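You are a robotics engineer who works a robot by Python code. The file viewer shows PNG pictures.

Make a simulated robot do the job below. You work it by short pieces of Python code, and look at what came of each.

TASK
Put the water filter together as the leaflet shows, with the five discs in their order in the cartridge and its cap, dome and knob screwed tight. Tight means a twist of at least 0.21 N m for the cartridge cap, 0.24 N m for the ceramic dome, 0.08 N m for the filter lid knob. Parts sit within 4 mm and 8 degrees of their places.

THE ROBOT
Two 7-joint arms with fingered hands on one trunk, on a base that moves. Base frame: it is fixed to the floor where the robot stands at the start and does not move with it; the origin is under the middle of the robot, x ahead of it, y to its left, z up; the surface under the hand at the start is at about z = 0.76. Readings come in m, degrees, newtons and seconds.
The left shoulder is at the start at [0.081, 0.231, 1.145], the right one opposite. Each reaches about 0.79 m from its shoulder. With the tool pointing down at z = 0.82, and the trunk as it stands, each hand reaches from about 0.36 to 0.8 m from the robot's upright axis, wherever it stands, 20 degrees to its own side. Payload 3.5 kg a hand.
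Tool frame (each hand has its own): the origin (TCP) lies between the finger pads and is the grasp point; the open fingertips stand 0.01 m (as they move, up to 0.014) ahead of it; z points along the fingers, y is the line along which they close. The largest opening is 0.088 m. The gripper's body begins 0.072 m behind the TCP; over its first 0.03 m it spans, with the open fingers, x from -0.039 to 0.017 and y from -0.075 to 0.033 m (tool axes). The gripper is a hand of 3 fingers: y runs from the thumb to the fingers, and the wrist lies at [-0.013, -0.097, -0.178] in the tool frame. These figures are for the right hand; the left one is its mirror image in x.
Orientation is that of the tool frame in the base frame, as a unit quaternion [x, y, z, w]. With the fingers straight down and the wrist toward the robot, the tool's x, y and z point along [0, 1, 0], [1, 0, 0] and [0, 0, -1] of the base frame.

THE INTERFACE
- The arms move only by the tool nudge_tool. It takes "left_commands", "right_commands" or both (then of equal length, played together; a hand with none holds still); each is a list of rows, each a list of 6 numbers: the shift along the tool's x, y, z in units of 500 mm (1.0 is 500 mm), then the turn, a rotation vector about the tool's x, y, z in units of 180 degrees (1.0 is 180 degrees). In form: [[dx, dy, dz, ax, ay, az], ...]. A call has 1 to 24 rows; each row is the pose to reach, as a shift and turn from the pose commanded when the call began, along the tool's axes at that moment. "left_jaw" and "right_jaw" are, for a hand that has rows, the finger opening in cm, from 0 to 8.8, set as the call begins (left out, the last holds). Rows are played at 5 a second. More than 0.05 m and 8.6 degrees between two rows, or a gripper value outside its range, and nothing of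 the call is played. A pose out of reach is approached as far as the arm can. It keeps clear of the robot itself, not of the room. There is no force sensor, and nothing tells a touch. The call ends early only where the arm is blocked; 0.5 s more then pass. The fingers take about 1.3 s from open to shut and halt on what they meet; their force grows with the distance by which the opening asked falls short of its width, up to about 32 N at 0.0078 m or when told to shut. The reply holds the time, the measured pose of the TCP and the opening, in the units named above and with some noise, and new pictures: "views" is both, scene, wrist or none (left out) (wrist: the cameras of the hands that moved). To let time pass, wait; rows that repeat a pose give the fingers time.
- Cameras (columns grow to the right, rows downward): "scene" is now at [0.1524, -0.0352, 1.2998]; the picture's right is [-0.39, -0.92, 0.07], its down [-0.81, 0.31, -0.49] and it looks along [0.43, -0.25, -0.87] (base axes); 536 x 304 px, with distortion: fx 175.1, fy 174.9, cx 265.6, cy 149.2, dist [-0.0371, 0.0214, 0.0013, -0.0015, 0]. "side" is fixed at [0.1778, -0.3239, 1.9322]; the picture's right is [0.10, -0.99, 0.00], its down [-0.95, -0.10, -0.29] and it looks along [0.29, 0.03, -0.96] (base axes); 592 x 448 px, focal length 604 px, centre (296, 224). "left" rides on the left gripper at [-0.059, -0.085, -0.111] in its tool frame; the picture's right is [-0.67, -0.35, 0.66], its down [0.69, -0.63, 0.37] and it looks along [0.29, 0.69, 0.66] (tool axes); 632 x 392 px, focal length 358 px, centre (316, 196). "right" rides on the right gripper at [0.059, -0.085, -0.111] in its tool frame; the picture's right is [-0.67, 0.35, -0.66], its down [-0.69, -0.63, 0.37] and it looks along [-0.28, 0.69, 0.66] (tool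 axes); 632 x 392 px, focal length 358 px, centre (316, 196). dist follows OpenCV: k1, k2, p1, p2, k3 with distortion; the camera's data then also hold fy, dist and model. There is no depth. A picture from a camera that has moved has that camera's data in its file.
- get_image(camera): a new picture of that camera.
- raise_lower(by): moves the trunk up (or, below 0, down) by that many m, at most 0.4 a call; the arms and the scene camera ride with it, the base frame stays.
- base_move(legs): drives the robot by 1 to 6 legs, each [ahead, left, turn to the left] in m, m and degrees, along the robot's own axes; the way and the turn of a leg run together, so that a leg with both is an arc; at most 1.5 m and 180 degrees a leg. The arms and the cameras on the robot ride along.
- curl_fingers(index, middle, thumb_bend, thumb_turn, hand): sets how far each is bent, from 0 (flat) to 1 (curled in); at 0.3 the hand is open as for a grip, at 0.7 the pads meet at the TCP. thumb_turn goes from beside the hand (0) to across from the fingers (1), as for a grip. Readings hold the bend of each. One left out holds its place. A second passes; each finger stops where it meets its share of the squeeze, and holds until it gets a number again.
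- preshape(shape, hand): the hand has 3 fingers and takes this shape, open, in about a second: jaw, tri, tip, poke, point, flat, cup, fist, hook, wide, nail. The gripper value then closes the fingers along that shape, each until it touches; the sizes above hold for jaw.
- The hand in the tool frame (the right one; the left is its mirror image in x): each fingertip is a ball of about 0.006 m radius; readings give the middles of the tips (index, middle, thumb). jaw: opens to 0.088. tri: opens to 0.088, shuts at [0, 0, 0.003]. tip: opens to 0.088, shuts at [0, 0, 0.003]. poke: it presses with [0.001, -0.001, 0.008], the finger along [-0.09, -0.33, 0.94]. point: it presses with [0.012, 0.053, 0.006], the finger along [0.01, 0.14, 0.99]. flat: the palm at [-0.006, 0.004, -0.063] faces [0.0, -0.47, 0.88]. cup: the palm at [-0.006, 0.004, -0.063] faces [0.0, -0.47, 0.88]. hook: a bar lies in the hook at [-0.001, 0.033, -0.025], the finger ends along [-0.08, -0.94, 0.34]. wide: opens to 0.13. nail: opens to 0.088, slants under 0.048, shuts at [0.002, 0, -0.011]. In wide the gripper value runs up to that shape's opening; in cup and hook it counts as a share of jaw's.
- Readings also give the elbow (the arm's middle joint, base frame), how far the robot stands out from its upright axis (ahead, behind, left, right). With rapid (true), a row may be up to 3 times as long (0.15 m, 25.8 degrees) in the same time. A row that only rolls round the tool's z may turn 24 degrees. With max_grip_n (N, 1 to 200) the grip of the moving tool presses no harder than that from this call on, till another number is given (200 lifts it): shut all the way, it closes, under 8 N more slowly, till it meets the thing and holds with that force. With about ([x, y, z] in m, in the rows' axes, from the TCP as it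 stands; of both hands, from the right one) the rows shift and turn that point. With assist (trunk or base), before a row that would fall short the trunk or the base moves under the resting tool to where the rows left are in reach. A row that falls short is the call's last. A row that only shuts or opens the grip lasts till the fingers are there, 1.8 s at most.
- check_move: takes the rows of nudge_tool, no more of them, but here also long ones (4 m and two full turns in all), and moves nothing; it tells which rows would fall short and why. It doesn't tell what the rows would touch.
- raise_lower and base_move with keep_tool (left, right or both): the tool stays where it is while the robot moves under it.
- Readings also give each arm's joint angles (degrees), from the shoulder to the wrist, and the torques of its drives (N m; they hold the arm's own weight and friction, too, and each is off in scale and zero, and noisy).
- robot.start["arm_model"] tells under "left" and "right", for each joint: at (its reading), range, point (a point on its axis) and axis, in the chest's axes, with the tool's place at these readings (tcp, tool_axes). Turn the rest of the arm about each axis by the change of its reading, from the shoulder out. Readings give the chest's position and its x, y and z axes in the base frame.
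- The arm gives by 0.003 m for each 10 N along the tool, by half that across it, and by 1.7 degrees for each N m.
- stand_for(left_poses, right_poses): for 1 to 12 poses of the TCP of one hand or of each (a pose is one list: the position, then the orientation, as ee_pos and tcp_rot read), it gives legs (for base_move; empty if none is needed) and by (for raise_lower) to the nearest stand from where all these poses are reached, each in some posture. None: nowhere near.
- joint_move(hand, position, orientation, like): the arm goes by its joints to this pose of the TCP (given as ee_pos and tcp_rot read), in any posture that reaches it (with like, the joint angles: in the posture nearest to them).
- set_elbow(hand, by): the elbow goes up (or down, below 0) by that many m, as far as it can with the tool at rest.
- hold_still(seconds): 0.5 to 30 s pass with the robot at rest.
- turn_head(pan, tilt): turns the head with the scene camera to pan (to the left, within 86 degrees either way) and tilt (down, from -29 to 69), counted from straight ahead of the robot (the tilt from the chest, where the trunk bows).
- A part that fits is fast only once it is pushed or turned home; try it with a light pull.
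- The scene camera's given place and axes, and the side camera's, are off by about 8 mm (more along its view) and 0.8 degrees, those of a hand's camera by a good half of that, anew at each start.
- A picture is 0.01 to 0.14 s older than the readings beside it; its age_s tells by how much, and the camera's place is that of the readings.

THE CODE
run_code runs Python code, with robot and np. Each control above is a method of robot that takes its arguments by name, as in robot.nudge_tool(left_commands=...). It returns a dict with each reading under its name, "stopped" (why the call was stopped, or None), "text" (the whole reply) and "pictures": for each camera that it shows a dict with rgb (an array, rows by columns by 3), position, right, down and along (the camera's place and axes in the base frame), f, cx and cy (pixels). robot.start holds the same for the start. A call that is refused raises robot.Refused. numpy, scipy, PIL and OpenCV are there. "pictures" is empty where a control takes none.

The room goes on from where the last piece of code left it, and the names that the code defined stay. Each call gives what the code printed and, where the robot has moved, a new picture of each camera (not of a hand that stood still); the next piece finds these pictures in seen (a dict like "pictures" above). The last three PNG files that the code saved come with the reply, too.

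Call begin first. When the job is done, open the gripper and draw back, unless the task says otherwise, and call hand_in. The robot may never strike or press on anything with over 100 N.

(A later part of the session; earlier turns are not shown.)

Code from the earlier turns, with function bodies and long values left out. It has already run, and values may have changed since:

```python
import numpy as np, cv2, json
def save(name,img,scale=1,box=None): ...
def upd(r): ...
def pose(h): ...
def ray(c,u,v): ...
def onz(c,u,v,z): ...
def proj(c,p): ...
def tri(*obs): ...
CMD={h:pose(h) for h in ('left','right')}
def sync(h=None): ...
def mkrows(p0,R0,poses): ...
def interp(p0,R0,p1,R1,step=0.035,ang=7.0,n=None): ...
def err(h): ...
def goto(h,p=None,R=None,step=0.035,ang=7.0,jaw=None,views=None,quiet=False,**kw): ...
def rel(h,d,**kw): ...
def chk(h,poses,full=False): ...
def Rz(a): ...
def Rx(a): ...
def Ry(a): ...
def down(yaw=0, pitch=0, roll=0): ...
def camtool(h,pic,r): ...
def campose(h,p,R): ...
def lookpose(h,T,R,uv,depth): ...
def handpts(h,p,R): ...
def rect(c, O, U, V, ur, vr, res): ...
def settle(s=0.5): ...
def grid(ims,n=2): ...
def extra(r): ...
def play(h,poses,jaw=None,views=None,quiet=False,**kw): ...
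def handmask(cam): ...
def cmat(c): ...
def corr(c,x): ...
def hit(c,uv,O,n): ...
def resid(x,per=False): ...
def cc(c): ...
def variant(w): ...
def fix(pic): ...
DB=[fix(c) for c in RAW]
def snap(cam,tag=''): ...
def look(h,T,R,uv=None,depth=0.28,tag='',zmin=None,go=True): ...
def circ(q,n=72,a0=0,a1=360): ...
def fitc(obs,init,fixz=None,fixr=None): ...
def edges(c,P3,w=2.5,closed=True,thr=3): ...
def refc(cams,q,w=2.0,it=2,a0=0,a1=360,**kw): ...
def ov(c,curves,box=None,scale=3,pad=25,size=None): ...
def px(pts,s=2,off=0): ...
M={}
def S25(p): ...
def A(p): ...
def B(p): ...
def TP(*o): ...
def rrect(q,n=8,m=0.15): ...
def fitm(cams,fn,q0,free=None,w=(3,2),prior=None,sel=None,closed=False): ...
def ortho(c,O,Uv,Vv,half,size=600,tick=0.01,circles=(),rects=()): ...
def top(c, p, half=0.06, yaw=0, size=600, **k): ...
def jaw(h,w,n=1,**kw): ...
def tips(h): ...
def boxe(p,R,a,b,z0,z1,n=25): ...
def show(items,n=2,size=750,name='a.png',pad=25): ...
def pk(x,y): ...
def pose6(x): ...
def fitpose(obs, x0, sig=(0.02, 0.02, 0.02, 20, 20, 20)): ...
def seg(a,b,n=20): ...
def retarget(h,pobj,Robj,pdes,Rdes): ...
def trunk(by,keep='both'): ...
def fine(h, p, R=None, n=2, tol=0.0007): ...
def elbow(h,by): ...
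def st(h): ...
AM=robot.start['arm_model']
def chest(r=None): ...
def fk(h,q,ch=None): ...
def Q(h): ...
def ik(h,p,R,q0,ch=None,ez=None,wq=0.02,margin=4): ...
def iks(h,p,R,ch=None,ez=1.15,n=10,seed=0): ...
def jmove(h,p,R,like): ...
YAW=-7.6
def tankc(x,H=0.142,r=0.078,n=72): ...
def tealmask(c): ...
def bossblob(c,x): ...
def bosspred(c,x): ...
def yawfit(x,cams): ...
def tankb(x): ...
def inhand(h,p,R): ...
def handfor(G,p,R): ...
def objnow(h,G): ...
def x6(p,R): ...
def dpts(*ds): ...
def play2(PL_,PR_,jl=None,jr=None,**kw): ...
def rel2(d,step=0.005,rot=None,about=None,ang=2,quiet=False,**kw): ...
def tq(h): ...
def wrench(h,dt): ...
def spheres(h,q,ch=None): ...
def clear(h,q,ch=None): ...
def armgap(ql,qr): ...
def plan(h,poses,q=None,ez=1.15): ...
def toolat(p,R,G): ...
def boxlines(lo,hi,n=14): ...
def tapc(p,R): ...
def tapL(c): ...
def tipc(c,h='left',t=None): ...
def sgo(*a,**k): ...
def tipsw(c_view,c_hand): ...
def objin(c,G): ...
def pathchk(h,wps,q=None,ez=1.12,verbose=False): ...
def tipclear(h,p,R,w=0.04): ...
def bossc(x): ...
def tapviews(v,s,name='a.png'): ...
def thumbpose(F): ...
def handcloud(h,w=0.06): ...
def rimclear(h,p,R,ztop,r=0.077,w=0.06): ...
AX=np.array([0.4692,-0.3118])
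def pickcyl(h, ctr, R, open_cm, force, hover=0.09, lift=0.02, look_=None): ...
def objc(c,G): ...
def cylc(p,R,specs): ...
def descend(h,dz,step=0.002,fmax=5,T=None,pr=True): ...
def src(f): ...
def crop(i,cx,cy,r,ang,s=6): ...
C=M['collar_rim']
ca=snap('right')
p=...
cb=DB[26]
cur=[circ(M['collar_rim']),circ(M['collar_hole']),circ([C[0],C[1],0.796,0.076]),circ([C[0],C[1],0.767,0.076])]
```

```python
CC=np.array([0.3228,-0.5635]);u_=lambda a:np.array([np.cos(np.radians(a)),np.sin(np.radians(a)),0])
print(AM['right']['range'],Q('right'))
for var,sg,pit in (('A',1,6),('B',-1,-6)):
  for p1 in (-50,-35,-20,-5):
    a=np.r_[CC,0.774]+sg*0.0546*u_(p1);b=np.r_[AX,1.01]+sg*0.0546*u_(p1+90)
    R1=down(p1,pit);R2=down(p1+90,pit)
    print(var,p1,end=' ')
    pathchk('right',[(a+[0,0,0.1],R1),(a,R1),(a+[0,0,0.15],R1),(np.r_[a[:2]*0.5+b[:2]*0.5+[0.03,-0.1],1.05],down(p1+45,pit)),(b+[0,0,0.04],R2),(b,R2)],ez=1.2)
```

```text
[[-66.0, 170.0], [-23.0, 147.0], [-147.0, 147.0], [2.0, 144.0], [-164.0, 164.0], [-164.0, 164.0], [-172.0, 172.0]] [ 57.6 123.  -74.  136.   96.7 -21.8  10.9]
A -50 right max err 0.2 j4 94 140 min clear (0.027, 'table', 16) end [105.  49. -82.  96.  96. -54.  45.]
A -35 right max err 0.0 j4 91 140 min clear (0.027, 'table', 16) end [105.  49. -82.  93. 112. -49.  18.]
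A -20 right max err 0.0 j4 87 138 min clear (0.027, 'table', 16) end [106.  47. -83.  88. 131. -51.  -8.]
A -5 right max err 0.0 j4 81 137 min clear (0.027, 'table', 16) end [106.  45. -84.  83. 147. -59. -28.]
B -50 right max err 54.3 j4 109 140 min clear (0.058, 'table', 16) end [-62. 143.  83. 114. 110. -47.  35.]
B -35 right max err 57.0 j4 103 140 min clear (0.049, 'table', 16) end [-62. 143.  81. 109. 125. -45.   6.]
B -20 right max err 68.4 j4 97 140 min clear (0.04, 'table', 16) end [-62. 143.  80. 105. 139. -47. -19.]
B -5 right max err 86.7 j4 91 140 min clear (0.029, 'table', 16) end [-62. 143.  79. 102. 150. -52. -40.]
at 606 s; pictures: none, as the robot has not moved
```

```python
Rv=down(-60,25);pv=np.array([0.47,-0.12,1.10])
pathchk('left',[(pv,Rv)],ez=1.2)
sgo('left',pv,Rv)
trunk(0.10)
st('left');st('right');print(Q('left'),Q('right'))
for var,sg,pit in (('A',1,6),('B',-1,-6)):
  for p1 in (-50,-35,-20,-5):
    a=np.r_[CC,0.774]+sg*0.0546*u_(p1);b=np.r_[AX,1.01]+sg*0.0546*u_(p1+90)
    R1=down(p1,pit);R2=down(p1+90,pit)
    print(var,p1,end=' ')
    pathchk('right',[(a+[0,0,0.1],R1),(a,R1),(a+[0,0,0.1],R1),(np.r_[a[:2]*0.5+b[:2]*0.5+[0.05,-0.1],1.05],down(p1+45,pit)),(b+[0,0,0.04],R2),(b,R2)],ez=1.3)
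```

```text
left max err 0.0 j4 101 119 min clear (0.122, 'filter', 16) end [ 87.  90. -61. 119. 120. -36.   4.]
left p [ 0.4694 -0.1186  1.1   ] err [-0.6  1.4  0. ] [ 0.3 -0.4  0. ] w 0.0321 elb [0.23 0.25 1.16]
[] None [-0.0572, -0.219, 1.221] [-0.295, 0.159] [0.537, 0.248, 0.563, 0.605]
left p [ 0.4695 -0.1177  1.1005] err [-0.5  2.3  0.5] [ 0.2 -0.3  0. ] w 0.0321 elb [0.21 0.25 1.21]
right p [ 0.2694 -0.6259  0.9059] err [-1.3 -2.7  1. ] [-0.1  0.1  0.2] w 0.0421 elb [-0.02 -0.76  1.27]
[ 56.2  75.5 -47.6 113.5 103.  -35.9   1.6] [ 46.6 100.9 -80.9 123.   56.7 -17.9  38.7]
A -50 right max err 0.1 j4 85 125 min clear (0.027, 'table', 16) end [ 101.   38. -104.   85.   90.  -27.   39.]
A -35 right max err 0.1 j4 81 124 min clear (0.027, 'table', 16) end [ 101.   38. -104.   81.  123.  -26.   -5.]
A -20 right max err 0.0 j4 76 123 min clear (0.027, 'table', 16) end [ 100.   36. -104.   76.  152.  -34.  -39.]
A -5 right max err 0.0 j4 70 122 min clear (0.027, 'table', 16) end [ 101.   33. -107.   70.  -33.   47.   96.]
B -50 right max err 0.2 j4 104 132 min clear (0.024, 'table', 16) end [ 97.  53. -96. 104.  95. -47.  42.]
B -35 right max err 0.1 j4 97 132 min clear (0.024, 'table', 16) end [ 97.  53. -98.  97. 114. -44.   8.]
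B -20 right max err 0.0 j4 87 132 min clear (0.024, 'table', 16) end [ 98.  50. -99.  87. 136. -49. -23.]
B -5 right max err 0.0 j4 76 131 min clear (0.024, 'table', 16) end [  99.   45. -103.   76.  154.  -59.  -47.]
at 612 s; pictures: scene, left, side
```

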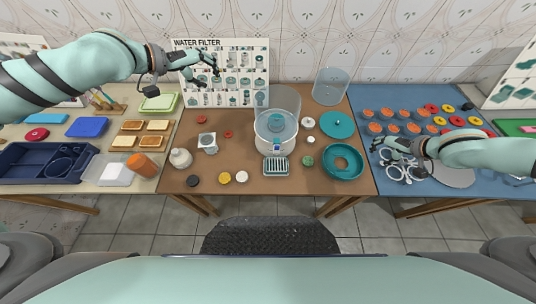

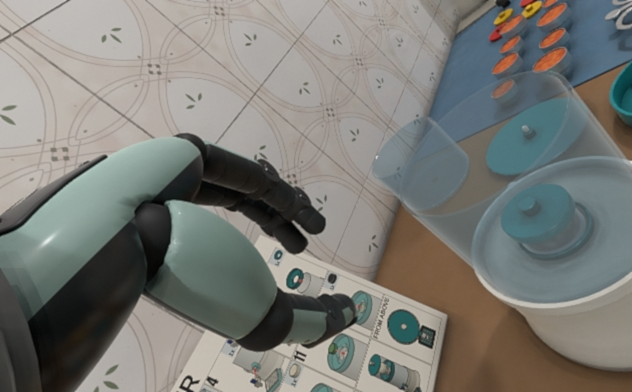

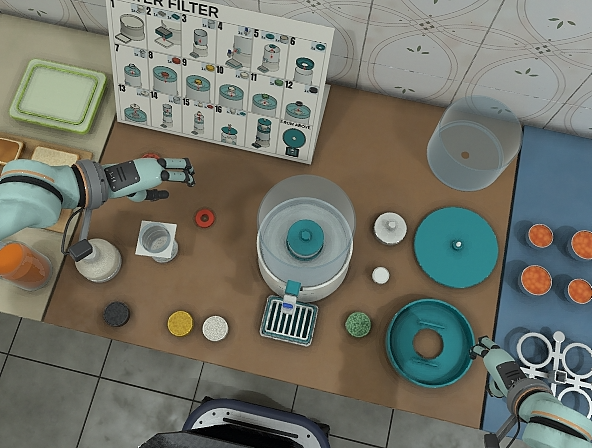

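```python
R1=down(-35,-6);a=np.r_[CC,0.7735]-0.054*u_(-35)
sgo('right',a+[0,0,0.12],R1,jaw=6.8)
sgo('right',a+[0,0,0.045],R1,step=0.02)
c=fine('right',a+[0,0,0.045]);print(c['tips'],Q('right'))
t=c['tool'][0]+c['tool'][1].apply(c['tips'])-[0,0,0.045];print(t,np.hypot(*(t[:,:2]-CC).T))
cur=[circ(M['collar_rim']),circ([CC[0],CC[1],0.770,0.029])]+[circ([*x,0.006],20) for x in t]
show([(c,cur,[0,0,632,392])],n=1,size=1264)
```

```text
right p [ 0.2796 -0.5355  0.8934] err [ 1.  -3.  -0.1] [-0.3 -0.   0.1] w 0.0683 elb [ 0.07 -0.74  1.17]
right p [ 0.2779 -0.5338  0.818 ] err [-0.7 -1.3 -0.5] [-0.2  0.1  0.2] w 0.0683 elb [ 0.07 -0.73  1.12]
fine right [ 0.2774 -0.5325  0.8198] [-1.1  0.1  1.3]
[[0.0078, 0.0386, 0.0032], [-0.0076, 0.0401, 0.0027], [-0.0001, -0.0411, 0.0025]] [ 39.5  67.2 -73.5 125.6  49.6 -94.3 136.2]
[[ 0.3131 -0.5479  0.7676]
 [ 0.3056 -0.5614  0.768 ]
 [ 0.2436 -0.509   0.7765]] [0.0184 0.0174 0.0961]
at 619 s; pictures: scene, right, side, a.png
```

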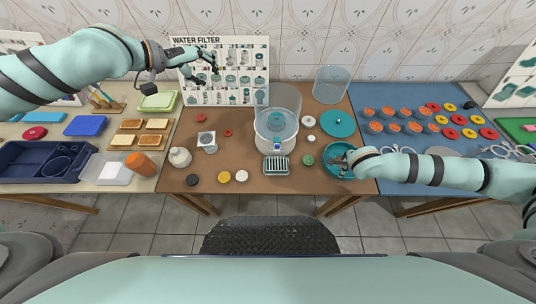

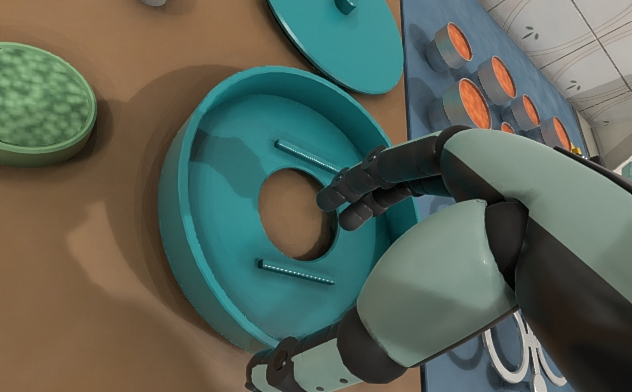

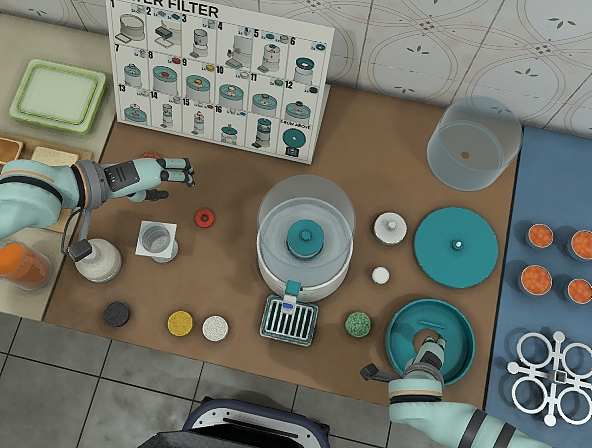

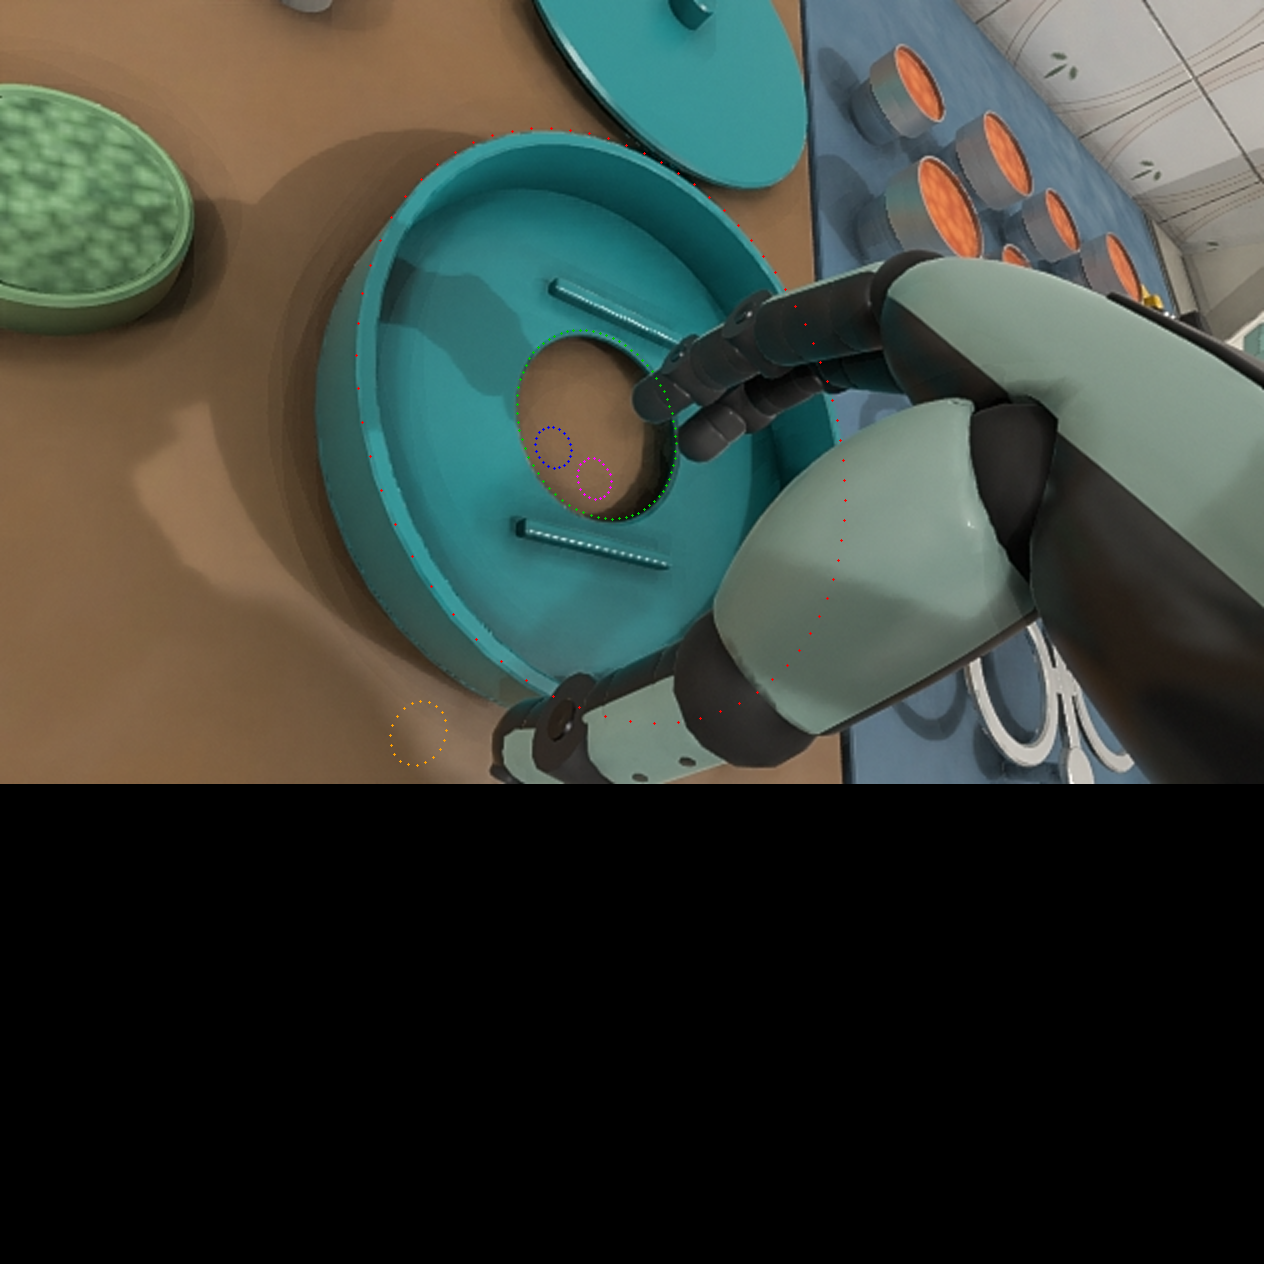

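```python
b=np.r_[AX,1.01]-0.054*u_(55);R2=down(55,-6)
pathchk('right',[(a,R1),(a+[0,0,0.1],R1),(np.r_[0.40,-0.52,1.05],down(10,-6)),(b+[0,0,0.04],R2),(b,R2)],ez=1.2)
T0=tq('right')
rel('right',u_(-35)*0.001+[0,0,-0.036],step=0.008,quiet=True)
print(descend('right',0.009,0.003,4,T0))
settle();c=snap('right');print(c['tool'][0],a)
jaw('right',0,max_grip_n=20);settle();st('right')
c=snap('right');t=c['tool'][0]+c['tool'][1].apply(c['tips']);print(c['tips'],t,np.hypot(*(t[:,:2]-CC).T))
print(wrench('right',tq('right')-T0)[:3].round(1))
cur=[circ(M['collar_rim']),circ([CC[0],CC[1],0.770,0.029])]
show([(c,cur,[150,0,550,392])],n=1,size=1000)
```

```text
right max err 0.0 j4 97 133 min clear (0.024, 'table', 16) end [ 75.  50. -65.  97. 104. -70.  18.]
0.7791 [-1.1 -2.7  1.2] [ 0.6 -0.6  0.2]
0.7761 [-0.6 -3.   0.2] [ 0.4 -0.6  0.3]
0.7731 [-2.1 -1.3  0.6] [-0.5 -1.1  2.1]
False
[ 0.2782 -0.5325  0.774 ] [ 0.2786 -0.5325  0.7735]
right p [ 0.2782 -0.5341  0.7728] err [-1.9 -3.7 -0.3] [-0.4  0.2  0.3] w 0.039 elb [ 0.07 -0.71  1.1 ]
[[0.0064, 0.0275, 0.0026], [-0.0077, 0.0229, 0.002], [0.0007, -0.0249, 0.0021]] [[ 0.3041 -0.5439  0.7678]
 [ 0.2924 -0.5529  0.769 ]
 [ 0.2582 -0.5188  0.7739]] [0.0271 0.0322 0.0786]
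[-0.2  0.1 -1.6]
at 625 s; pictures: scene, right, side, a.png
```

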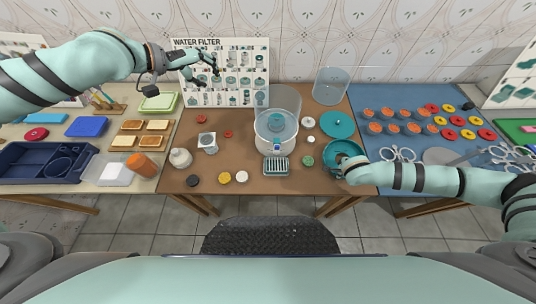

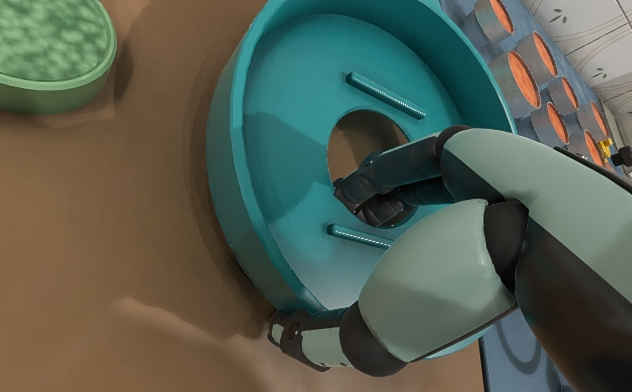

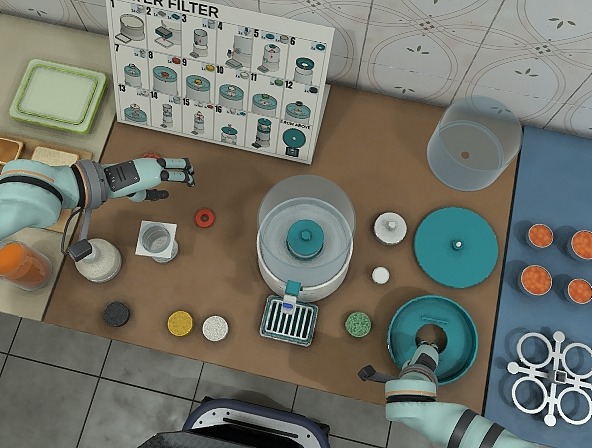

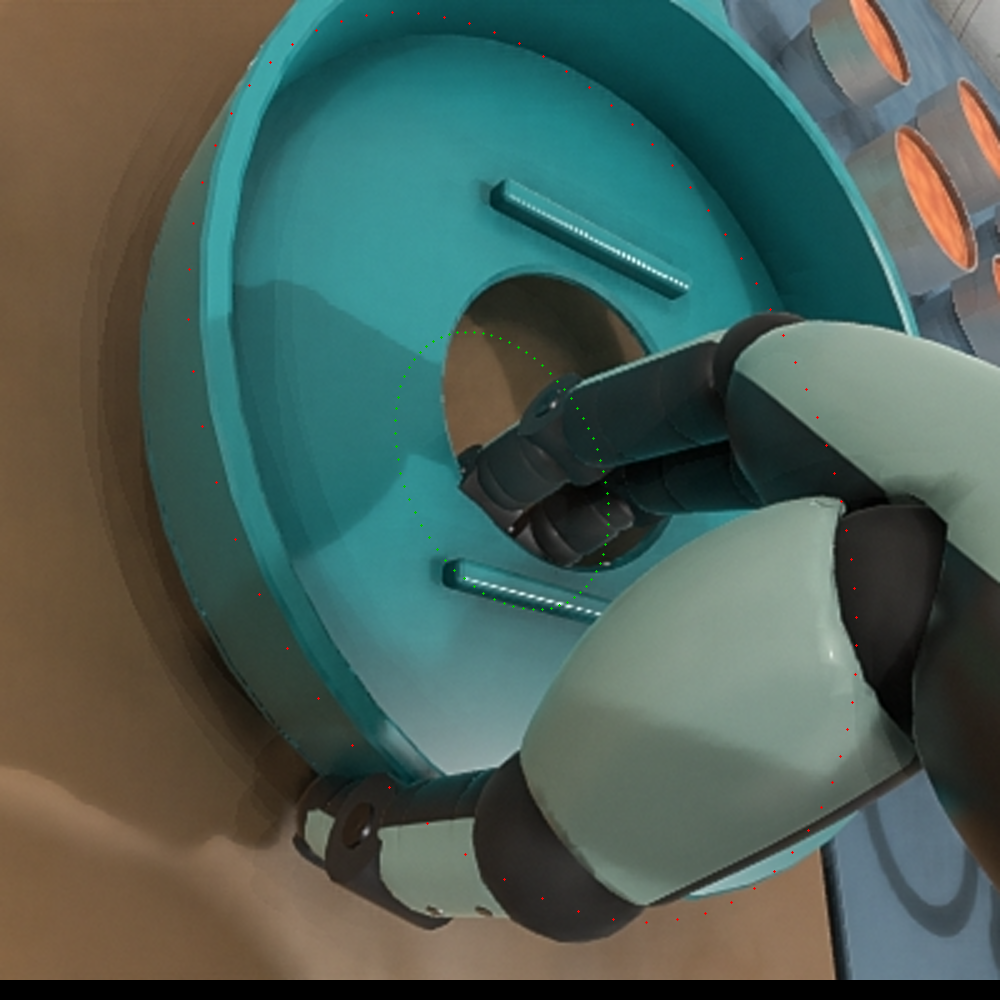

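```python
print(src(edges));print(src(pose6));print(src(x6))
cs=snap('side')
show([(c,[],[180,0,560,380]),(cs,[],[370,280,500,410])],size=900)
```

```text
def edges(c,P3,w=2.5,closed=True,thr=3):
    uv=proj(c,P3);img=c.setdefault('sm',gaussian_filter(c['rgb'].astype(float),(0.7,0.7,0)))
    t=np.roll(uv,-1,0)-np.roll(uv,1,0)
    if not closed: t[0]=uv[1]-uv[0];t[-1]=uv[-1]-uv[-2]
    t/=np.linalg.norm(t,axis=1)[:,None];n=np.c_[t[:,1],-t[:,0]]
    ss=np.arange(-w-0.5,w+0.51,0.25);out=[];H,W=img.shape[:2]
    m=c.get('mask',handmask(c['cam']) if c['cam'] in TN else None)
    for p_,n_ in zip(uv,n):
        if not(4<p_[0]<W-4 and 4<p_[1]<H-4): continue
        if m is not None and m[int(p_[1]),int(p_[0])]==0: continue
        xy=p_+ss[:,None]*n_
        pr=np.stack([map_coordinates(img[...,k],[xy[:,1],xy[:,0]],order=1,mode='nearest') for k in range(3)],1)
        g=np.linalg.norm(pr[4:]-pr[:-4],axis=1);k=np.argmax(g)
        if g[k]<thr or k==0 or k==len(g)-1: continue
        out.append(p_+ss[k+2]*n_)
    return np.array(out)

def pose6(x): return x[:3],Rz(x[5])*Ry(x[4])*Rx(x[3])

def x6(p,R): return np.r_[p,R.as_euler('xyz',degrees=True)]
at 625 s; pictures: a.png
```

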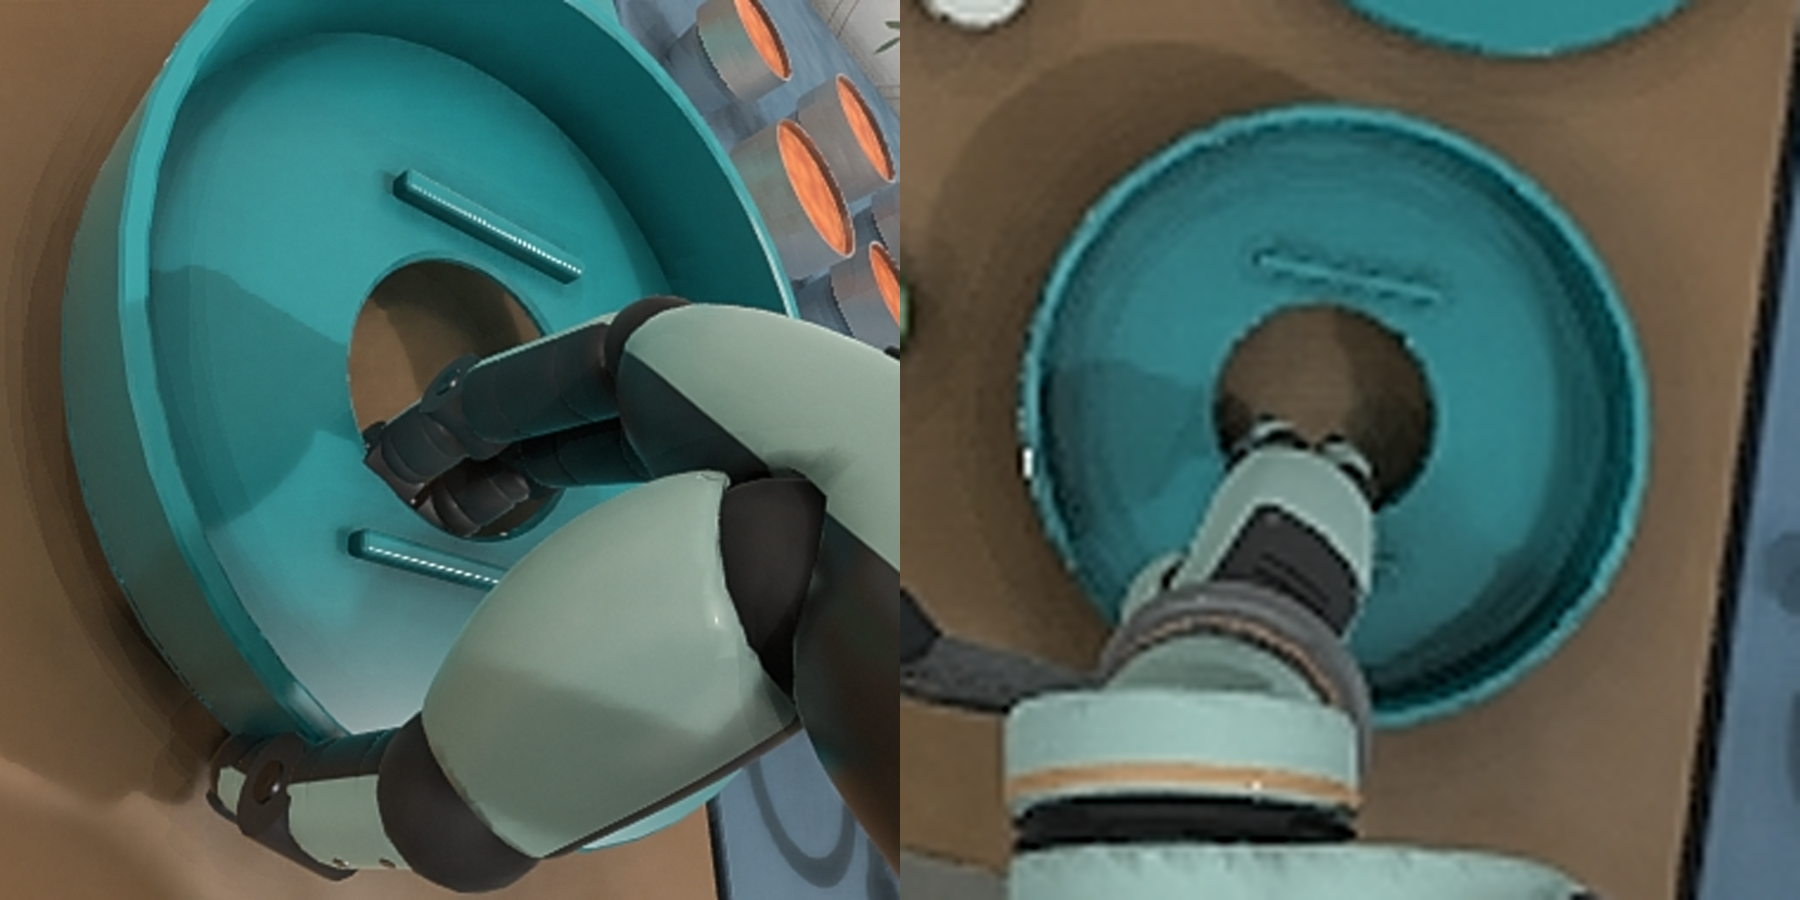

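```python
cc_=lambda z,r:circ([0,0,z,r],360)
COL=dict(ro=cc_(0.029,0.0806),ri=cc_(0.029,0.0768),fl=cc_(0.003,0.0768),ho=cc_(0.003,0.029),bo=cc_(0,0.0806))
RIB=lambda sx,sy:np.array([[sx*0.0365,sy*0.024,0.008]])
def colcur(p,R):
    return [p+R.apply(COL[k][::5]) for k in ('ro','ho','fl','bo')]+[p+R.apply(np.vstack([seg(RIB(s,1)[0],RIB(s,-1)[0]) for s in (1,-1)]))]
obs=[(COL['ro'],[(120,300),(128,160),(170,60),(165,490),(700,135),(780,250),(640,50),(1340,102),(1648,420),(1400,726),(1024,420),(1560,200),(1600,620)]),
     (COL['fl'],[(340,33),(450,55),(560,130),(660,270),(230,62)]),
     (COL['ho'],[(430,257),(349,350),(510,285),(380,280),(500,541),(1325,303),(1215,410),(1436,410)]),
     (COL['bo'],[(62,370),(90,520),(160,650),(85,220)]),
     (RIB(1,1),[(413,177),(1260,258)]),(RIB(1,-1),[(578,268),(1437,296)]),(RIB(-1,1),[(367,538)])]
x,res=fitpose(obs,np.array([0.328,-0.567,0.777,0,-8,-7.5]));print(x,res)
p,R=pose6(x);print('tilt',np.degrees(np.arccos(R.apply([0,0,1])[2])),R.apply([0,0,1]))
t=c['tool'][0]+c['tool'][1].apply(c['tips']);tl=R.inv().apply(t-p);print(tl,np.hypot(tl[:,0],tl[:,1]))
show([(c,colcur(p,R),[180,0,560,380]),(cs,colcur(p,R),[370,280,500,410])],size=900)
```

```text
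[ 0.3289 -0.5659  0.7824 -6.0229 -8.1717 -6.0187] [-0.9 -1.7  0.8  1.1  5.5 -0.9  2.2 -0.9  1.1  0.4 -1.  -0.5 -1.  -0.6 -1.3 -1.  -0.4 -0.1  0.7 -0.8  0.   0.  -2.7 -0.4 -0.9  0.6  0.3 -0.6  0.2  2.1 -1.8
 -0.1  0.8  0.6  1.3  0.   1.2  0.3 -0.2  0.2]
tilt 10.13933559587154 [-0.1296  0.1192  0.9844]
[[-0.0288  0.0202 -0.0085]
 [-0.0393  0.0098 -0.0069]
 [-0.0758  0.0389  0.0064]] [0.0352 0.0405 0.0852]
at 625 s; pictures: a.png
```

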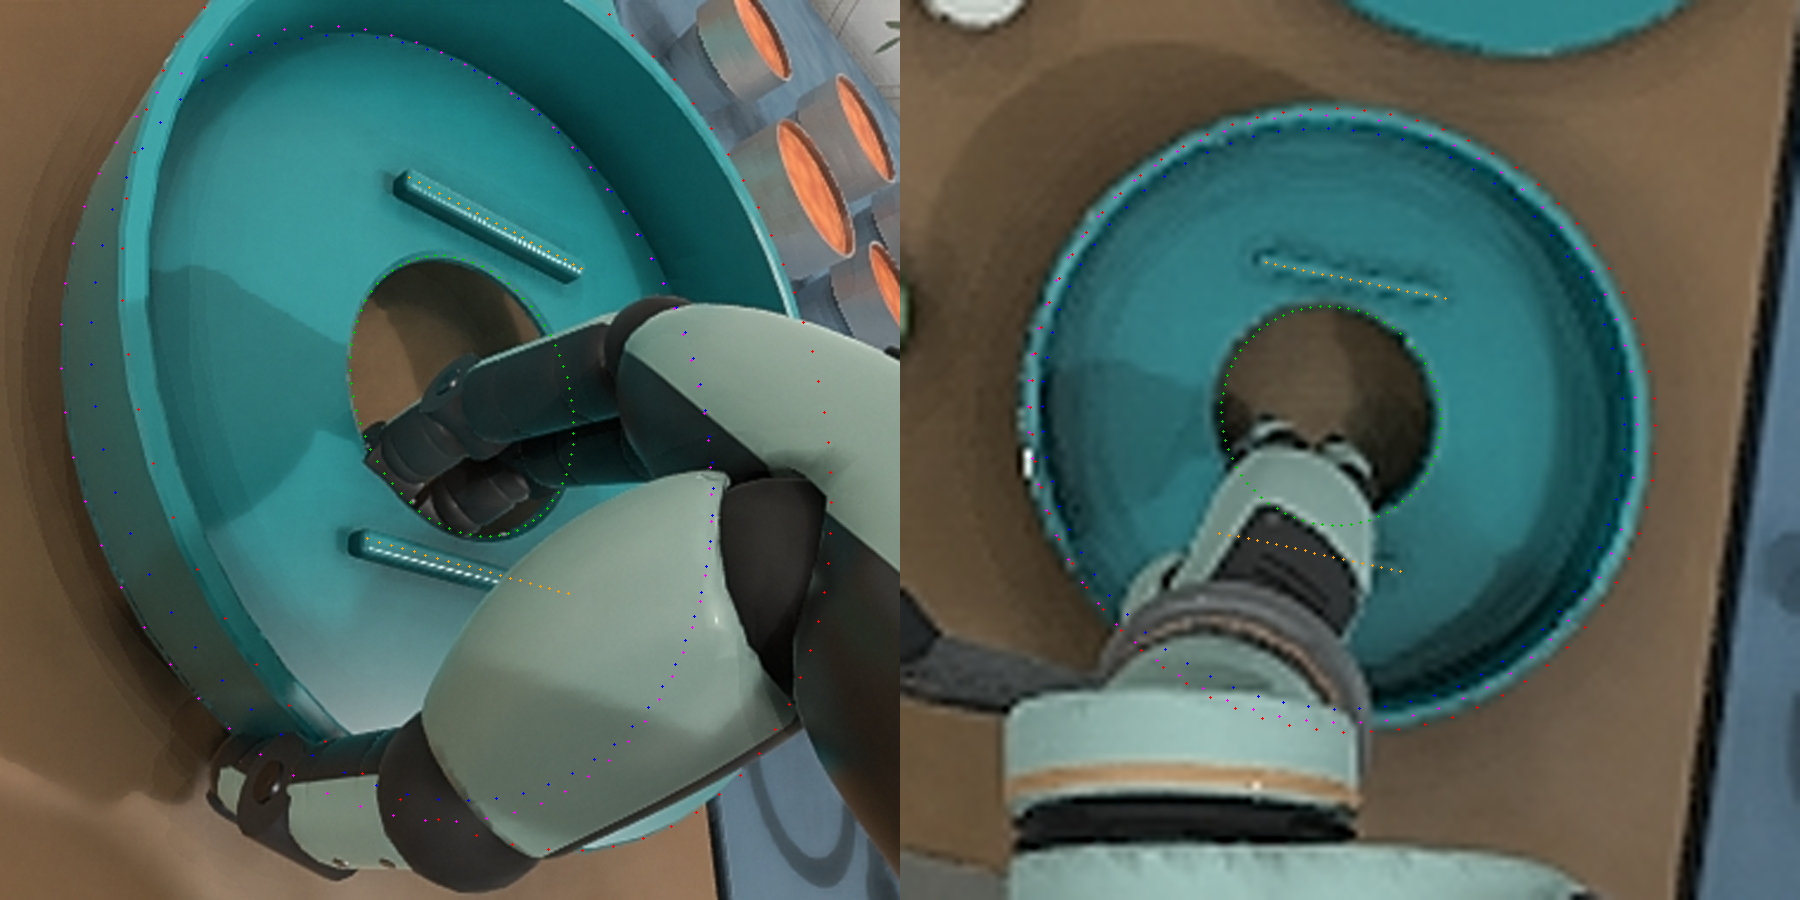

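```python
pc,Rc=c['tool'];GC=(Rc.inv().apply(p-pc),Rc.inv()*R)
rel('right',[0,0,0.03],step=0.008)
po,Ro=objnow('right',GC)
ph,Rh=handfor(GC,po+[0,0,0.04],Rz(-7))
sgo('right',ph,Rh,step=0.015,ang=4)
settle();c=snap('right');cs=snap('side');print(c['tips'],Q('right'))
p,R=objc(c,GC)
show([(c,colcur(p,R),[180,0,560,380]),(cs,colcur(p,R))],size=900)
pb,Rb=handfor(GC,np.r_[AX,1.002],Rz(YAW+90));pm,Rm=handfor(GC,[0.45,-0.52,1.05],Rz(35))
pathchk('right',[(CMD['right'][0]+[0.03,0,0.08],Rh),(pm,Rm),(pb+[0,0,0.04],Rb),(pb,Rb)],ez=1.2,verbose=True)
```

```text
right p [ 0.279  -0.5338  0.805 ] err [-1.1 -3.4  1.9] [-0.3 -0.1  0.2] w 0.0376 elb [ 0.07 -0.73  1.11]
right p [ 0.2792 -0.5313  0.8542] err [-0.6 -1.7  0.5] [-0.1 -0.   0.2] w 0.0376 elb [ 0.07 -0.73  1.16]
[[0.0069, 0.0258, 0.0033], [-0.0062, 0.0227, 0.0013], [-0.0005, -0.0246, 0.0015]] [ 45.1  72.6 -71.1 125.9  65.9 -87.5 127.6]
[ 0.29 -0.53  0.88] 0.0 [ 56.  75. -79. 126.  70. -85. 128.] [ 0.09 -0.73  1.19] (0.125, 'filter', 14)
[ 0.3   -0.53   0.907] 0.0 [ 58.  76. -75. 127.  76. -88. 127.] [ 0.09 -0.73  1.2 ] (0.123, 'filter', 14)
[ 0.31  -0.53   0.934] 0.0 [ 57.  76. -68. 127.  83. -92. 125.] [ 0.09 -0.73  1.2 ] (0.126, 'filter', 14)
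[ 0.33  -0.53   0.963] 0.0 [ 56.  76. -60. 124.  88. -93. 110.] [ 0.09 -0.73  1.2 ] (0.14, 'filter', 14)
[ 0.35  -0.529  0.993] 0.0 [ 56.  75. -53. 120.  94. -93.  94.] [ 0.1  -0.73  1.2 ] (0.148, 'filter', 16)
[ 0.37  -0.529  1.022] 0.0 [ 57.  73. -48. 115. 100. -95.  80.] [ 0.11 -0.73  1.2 ] (0.148, 'filter', 16)
[ 0.39  -0.529  1.051] 0.0 [ 59.  70. -43. 109. 106. -99.  66.] [ 0.12 -0.72  1.2 ] (0.155, 'filter', 16)
[ 0.399 -0.496  1.05 ] 0.0 [ 63.  65. -46. 107. 107. -98.  60.] [ 0.14 -0.7   1.2 ] (0.125, 'filter', 16)
[ 0.408 -0.463  1.048] 0.0 [ 67.  60. -50. 104. 108. -96.  52.] [ 0.17 -0.69  1.2 ] (0.102, 'filter', 16)
[ 0.417 -0.429  1.047] 0.0 [ 70.  56. -53. 101. 109. -95.  44.] [ 0.19 -0.67  1.2 ] (0.088, 'filter', 16)
[ 0.426 -0.396  1.045] 0.0 [ 73.  50. -55.  97. 110. -94.  36.] [ 0.21 -0.64  1.2 ] (0.085, 'filter', 16)
[ 0.436 -0.362  1.043] 0.0 [ 76.  44. -57.  91. 112. -94.  27.] [ 0.23 -0.62  1.2 ] (0.084, 'filter', 16)
[ 0.436 -0.362  1.003] 0.0 [ 76.  45. -64.  91. 109. -84.  23.] [ 0.23 -0.62  1.2 ] (0.044, 'filter', 16)
right max err 0.0 j4 91 127 min clear (0.044, 'filter', 16) end [ 76.  45. -64.  91. 109. -84.  23.]
at 628 s; pictures: scene, right, side, a.png
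```

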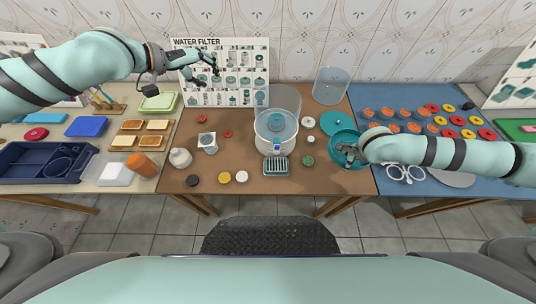

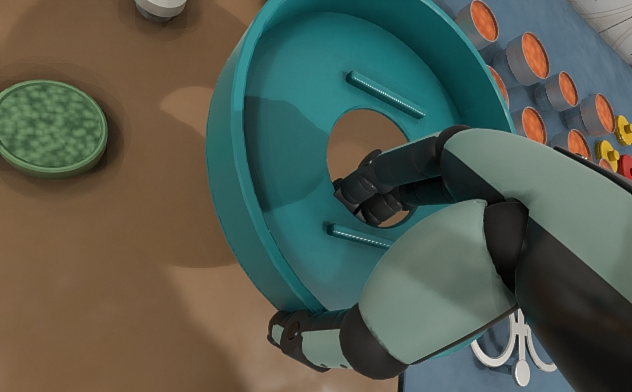

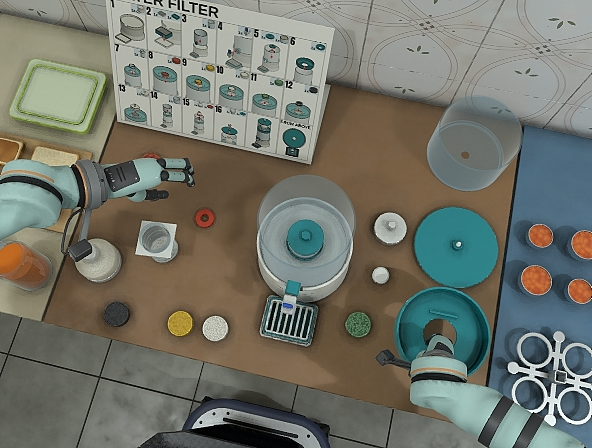

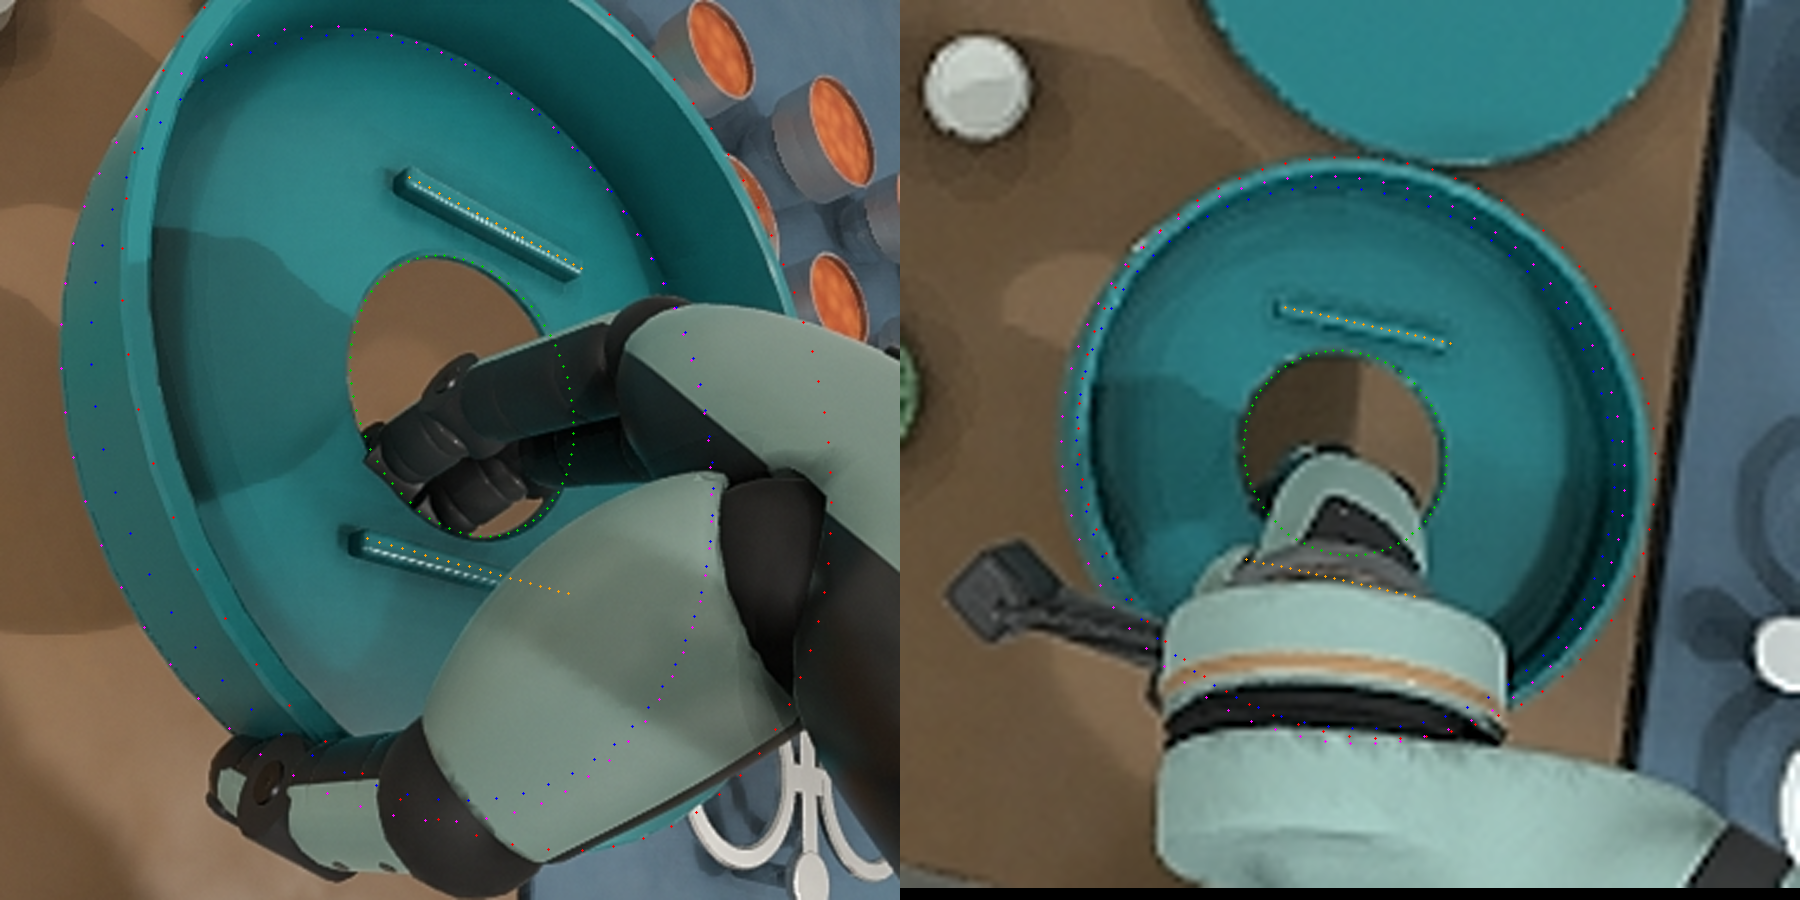

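```python
for yaw,pit in [(-50,35),(-50,25),(-35,30)]:
    Rv=down(yaw,pit);pv=lookpose('left',np.r_[AX,1.005],Rv,(470,200),0.29);print(yaw,pit,pv,campose('left',pv,Rv)['position']);pathchk('left',[(pv,Rv)],ez=1.2)
```

```text
-50 35 [ 0.4149 -0.1579  1.0977] [ 0.2849 -0.0945  1.1408]
left max err 0.0 j4 124 133 min clear (0.171, 'filter', 16) end [ 48.  74. -47. 133.  42. -36.  62.]
-50 25 [ 0.4267 -0.172   1.1228] [ 0.3029 -0.1158  1.1882]
left max err 0.0 j4 121 128 min clear (0.182, 'filter', 16) end [ 59.  69. -45. 128.  69. -53.  53.]
-35 30 [ 0.384  -0.1821  1.1107] [ 0.2455 -0.157   1.1651]
left max err 8.1 j4 125 140 min clear (0.113, 'table', 4) end [  27.  -19.    1.  140.   49. -124.   23.]
at 628 s; pictures: none, as the robot has not moved
```

```python
for yaw,pit,uv in [(-60,45,(420,110)),(-60,55,(450,150)),(-75,50,(450,150)),(-50,50,(440,130))]:
    Rv=down(yaw,pit);pv=lookpose('left',np.r_[AX,1.005],Rv,uv,0.30);print(yaw,pit,pv,campose('left',pv,Rv)['position']);pathchk('left',[(pv,Rv)],ez=1.15)
```

```text
-60 45 [ 0.4482 -0.1135  0.99  ] [ 0.3285 -0.0238  1.0095]
left max err 0.1 j4 109 114 min clear (0.109, 'orange', 12) end [ 24.  63. -37. 109. 142. -14. -74.]
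-60 55 [ 0.4424 -0.1158  0.9995] [ 0.322  -0.0249  0.9948]
left max err 0.1 j4 108 115 min clear (0.09, 'orange', 12) end [ 16.  55. -28. 108. 160. -21. -96.]
-75 50 [ 0.4941 -0.1157  1.0154] [0.4014 0.0031 1.0229]
left max err 0.1 j4 86 107 min clear (0.098, 'orange', 9) end [ 35.  53. -33.  86. 160. -50. -75.]
-50 50 [ 0.4136 -0.12    0.9977] [ 0.2793 -0.0515  1.0051]
left max err 0.1 j4 120 123 min clear (0.133, 'orange', 12) end [ 11.  58. -29. 122.  22.  -5.  33.]
at 628 s; pictures: none, as the robot has not moved
```

```python
RV=down(-70,42);PV=np.array([0.485,-0.115,1.04])
pathchk('left',[(PV,RV)],ez=1.15)
sgo('left',PV,RV);settle();cl0=snap('left');cs0=snap('side');print(Q('left'),cl0['position'])
TR=np.array([AX[0],AX[1],1.002,0.0785])
show([(cl0,[circ(TR)]),(cs0,[circ(TR)])],size=900,pad=15)
```

```text
left max err 0.0 j4 98 107 min clear (0.147, 'orange', 9) end [ 39.  64. -39.  98. 149. -34. -63.]
left p [ 0.485  -0.1142  1.039 ] err [ 0.   0.8 -1. ] [ 0.  -0.4  0.1] w 0.032 elb [0.19 0.22 1.08]
[ 32.3  56.8 -26.2  98.5 134.5 -42.8 -50.5] [ 0.3747 -0.0025  1.0639]
at 630 s; pictures: scene, left, side, a.png
```

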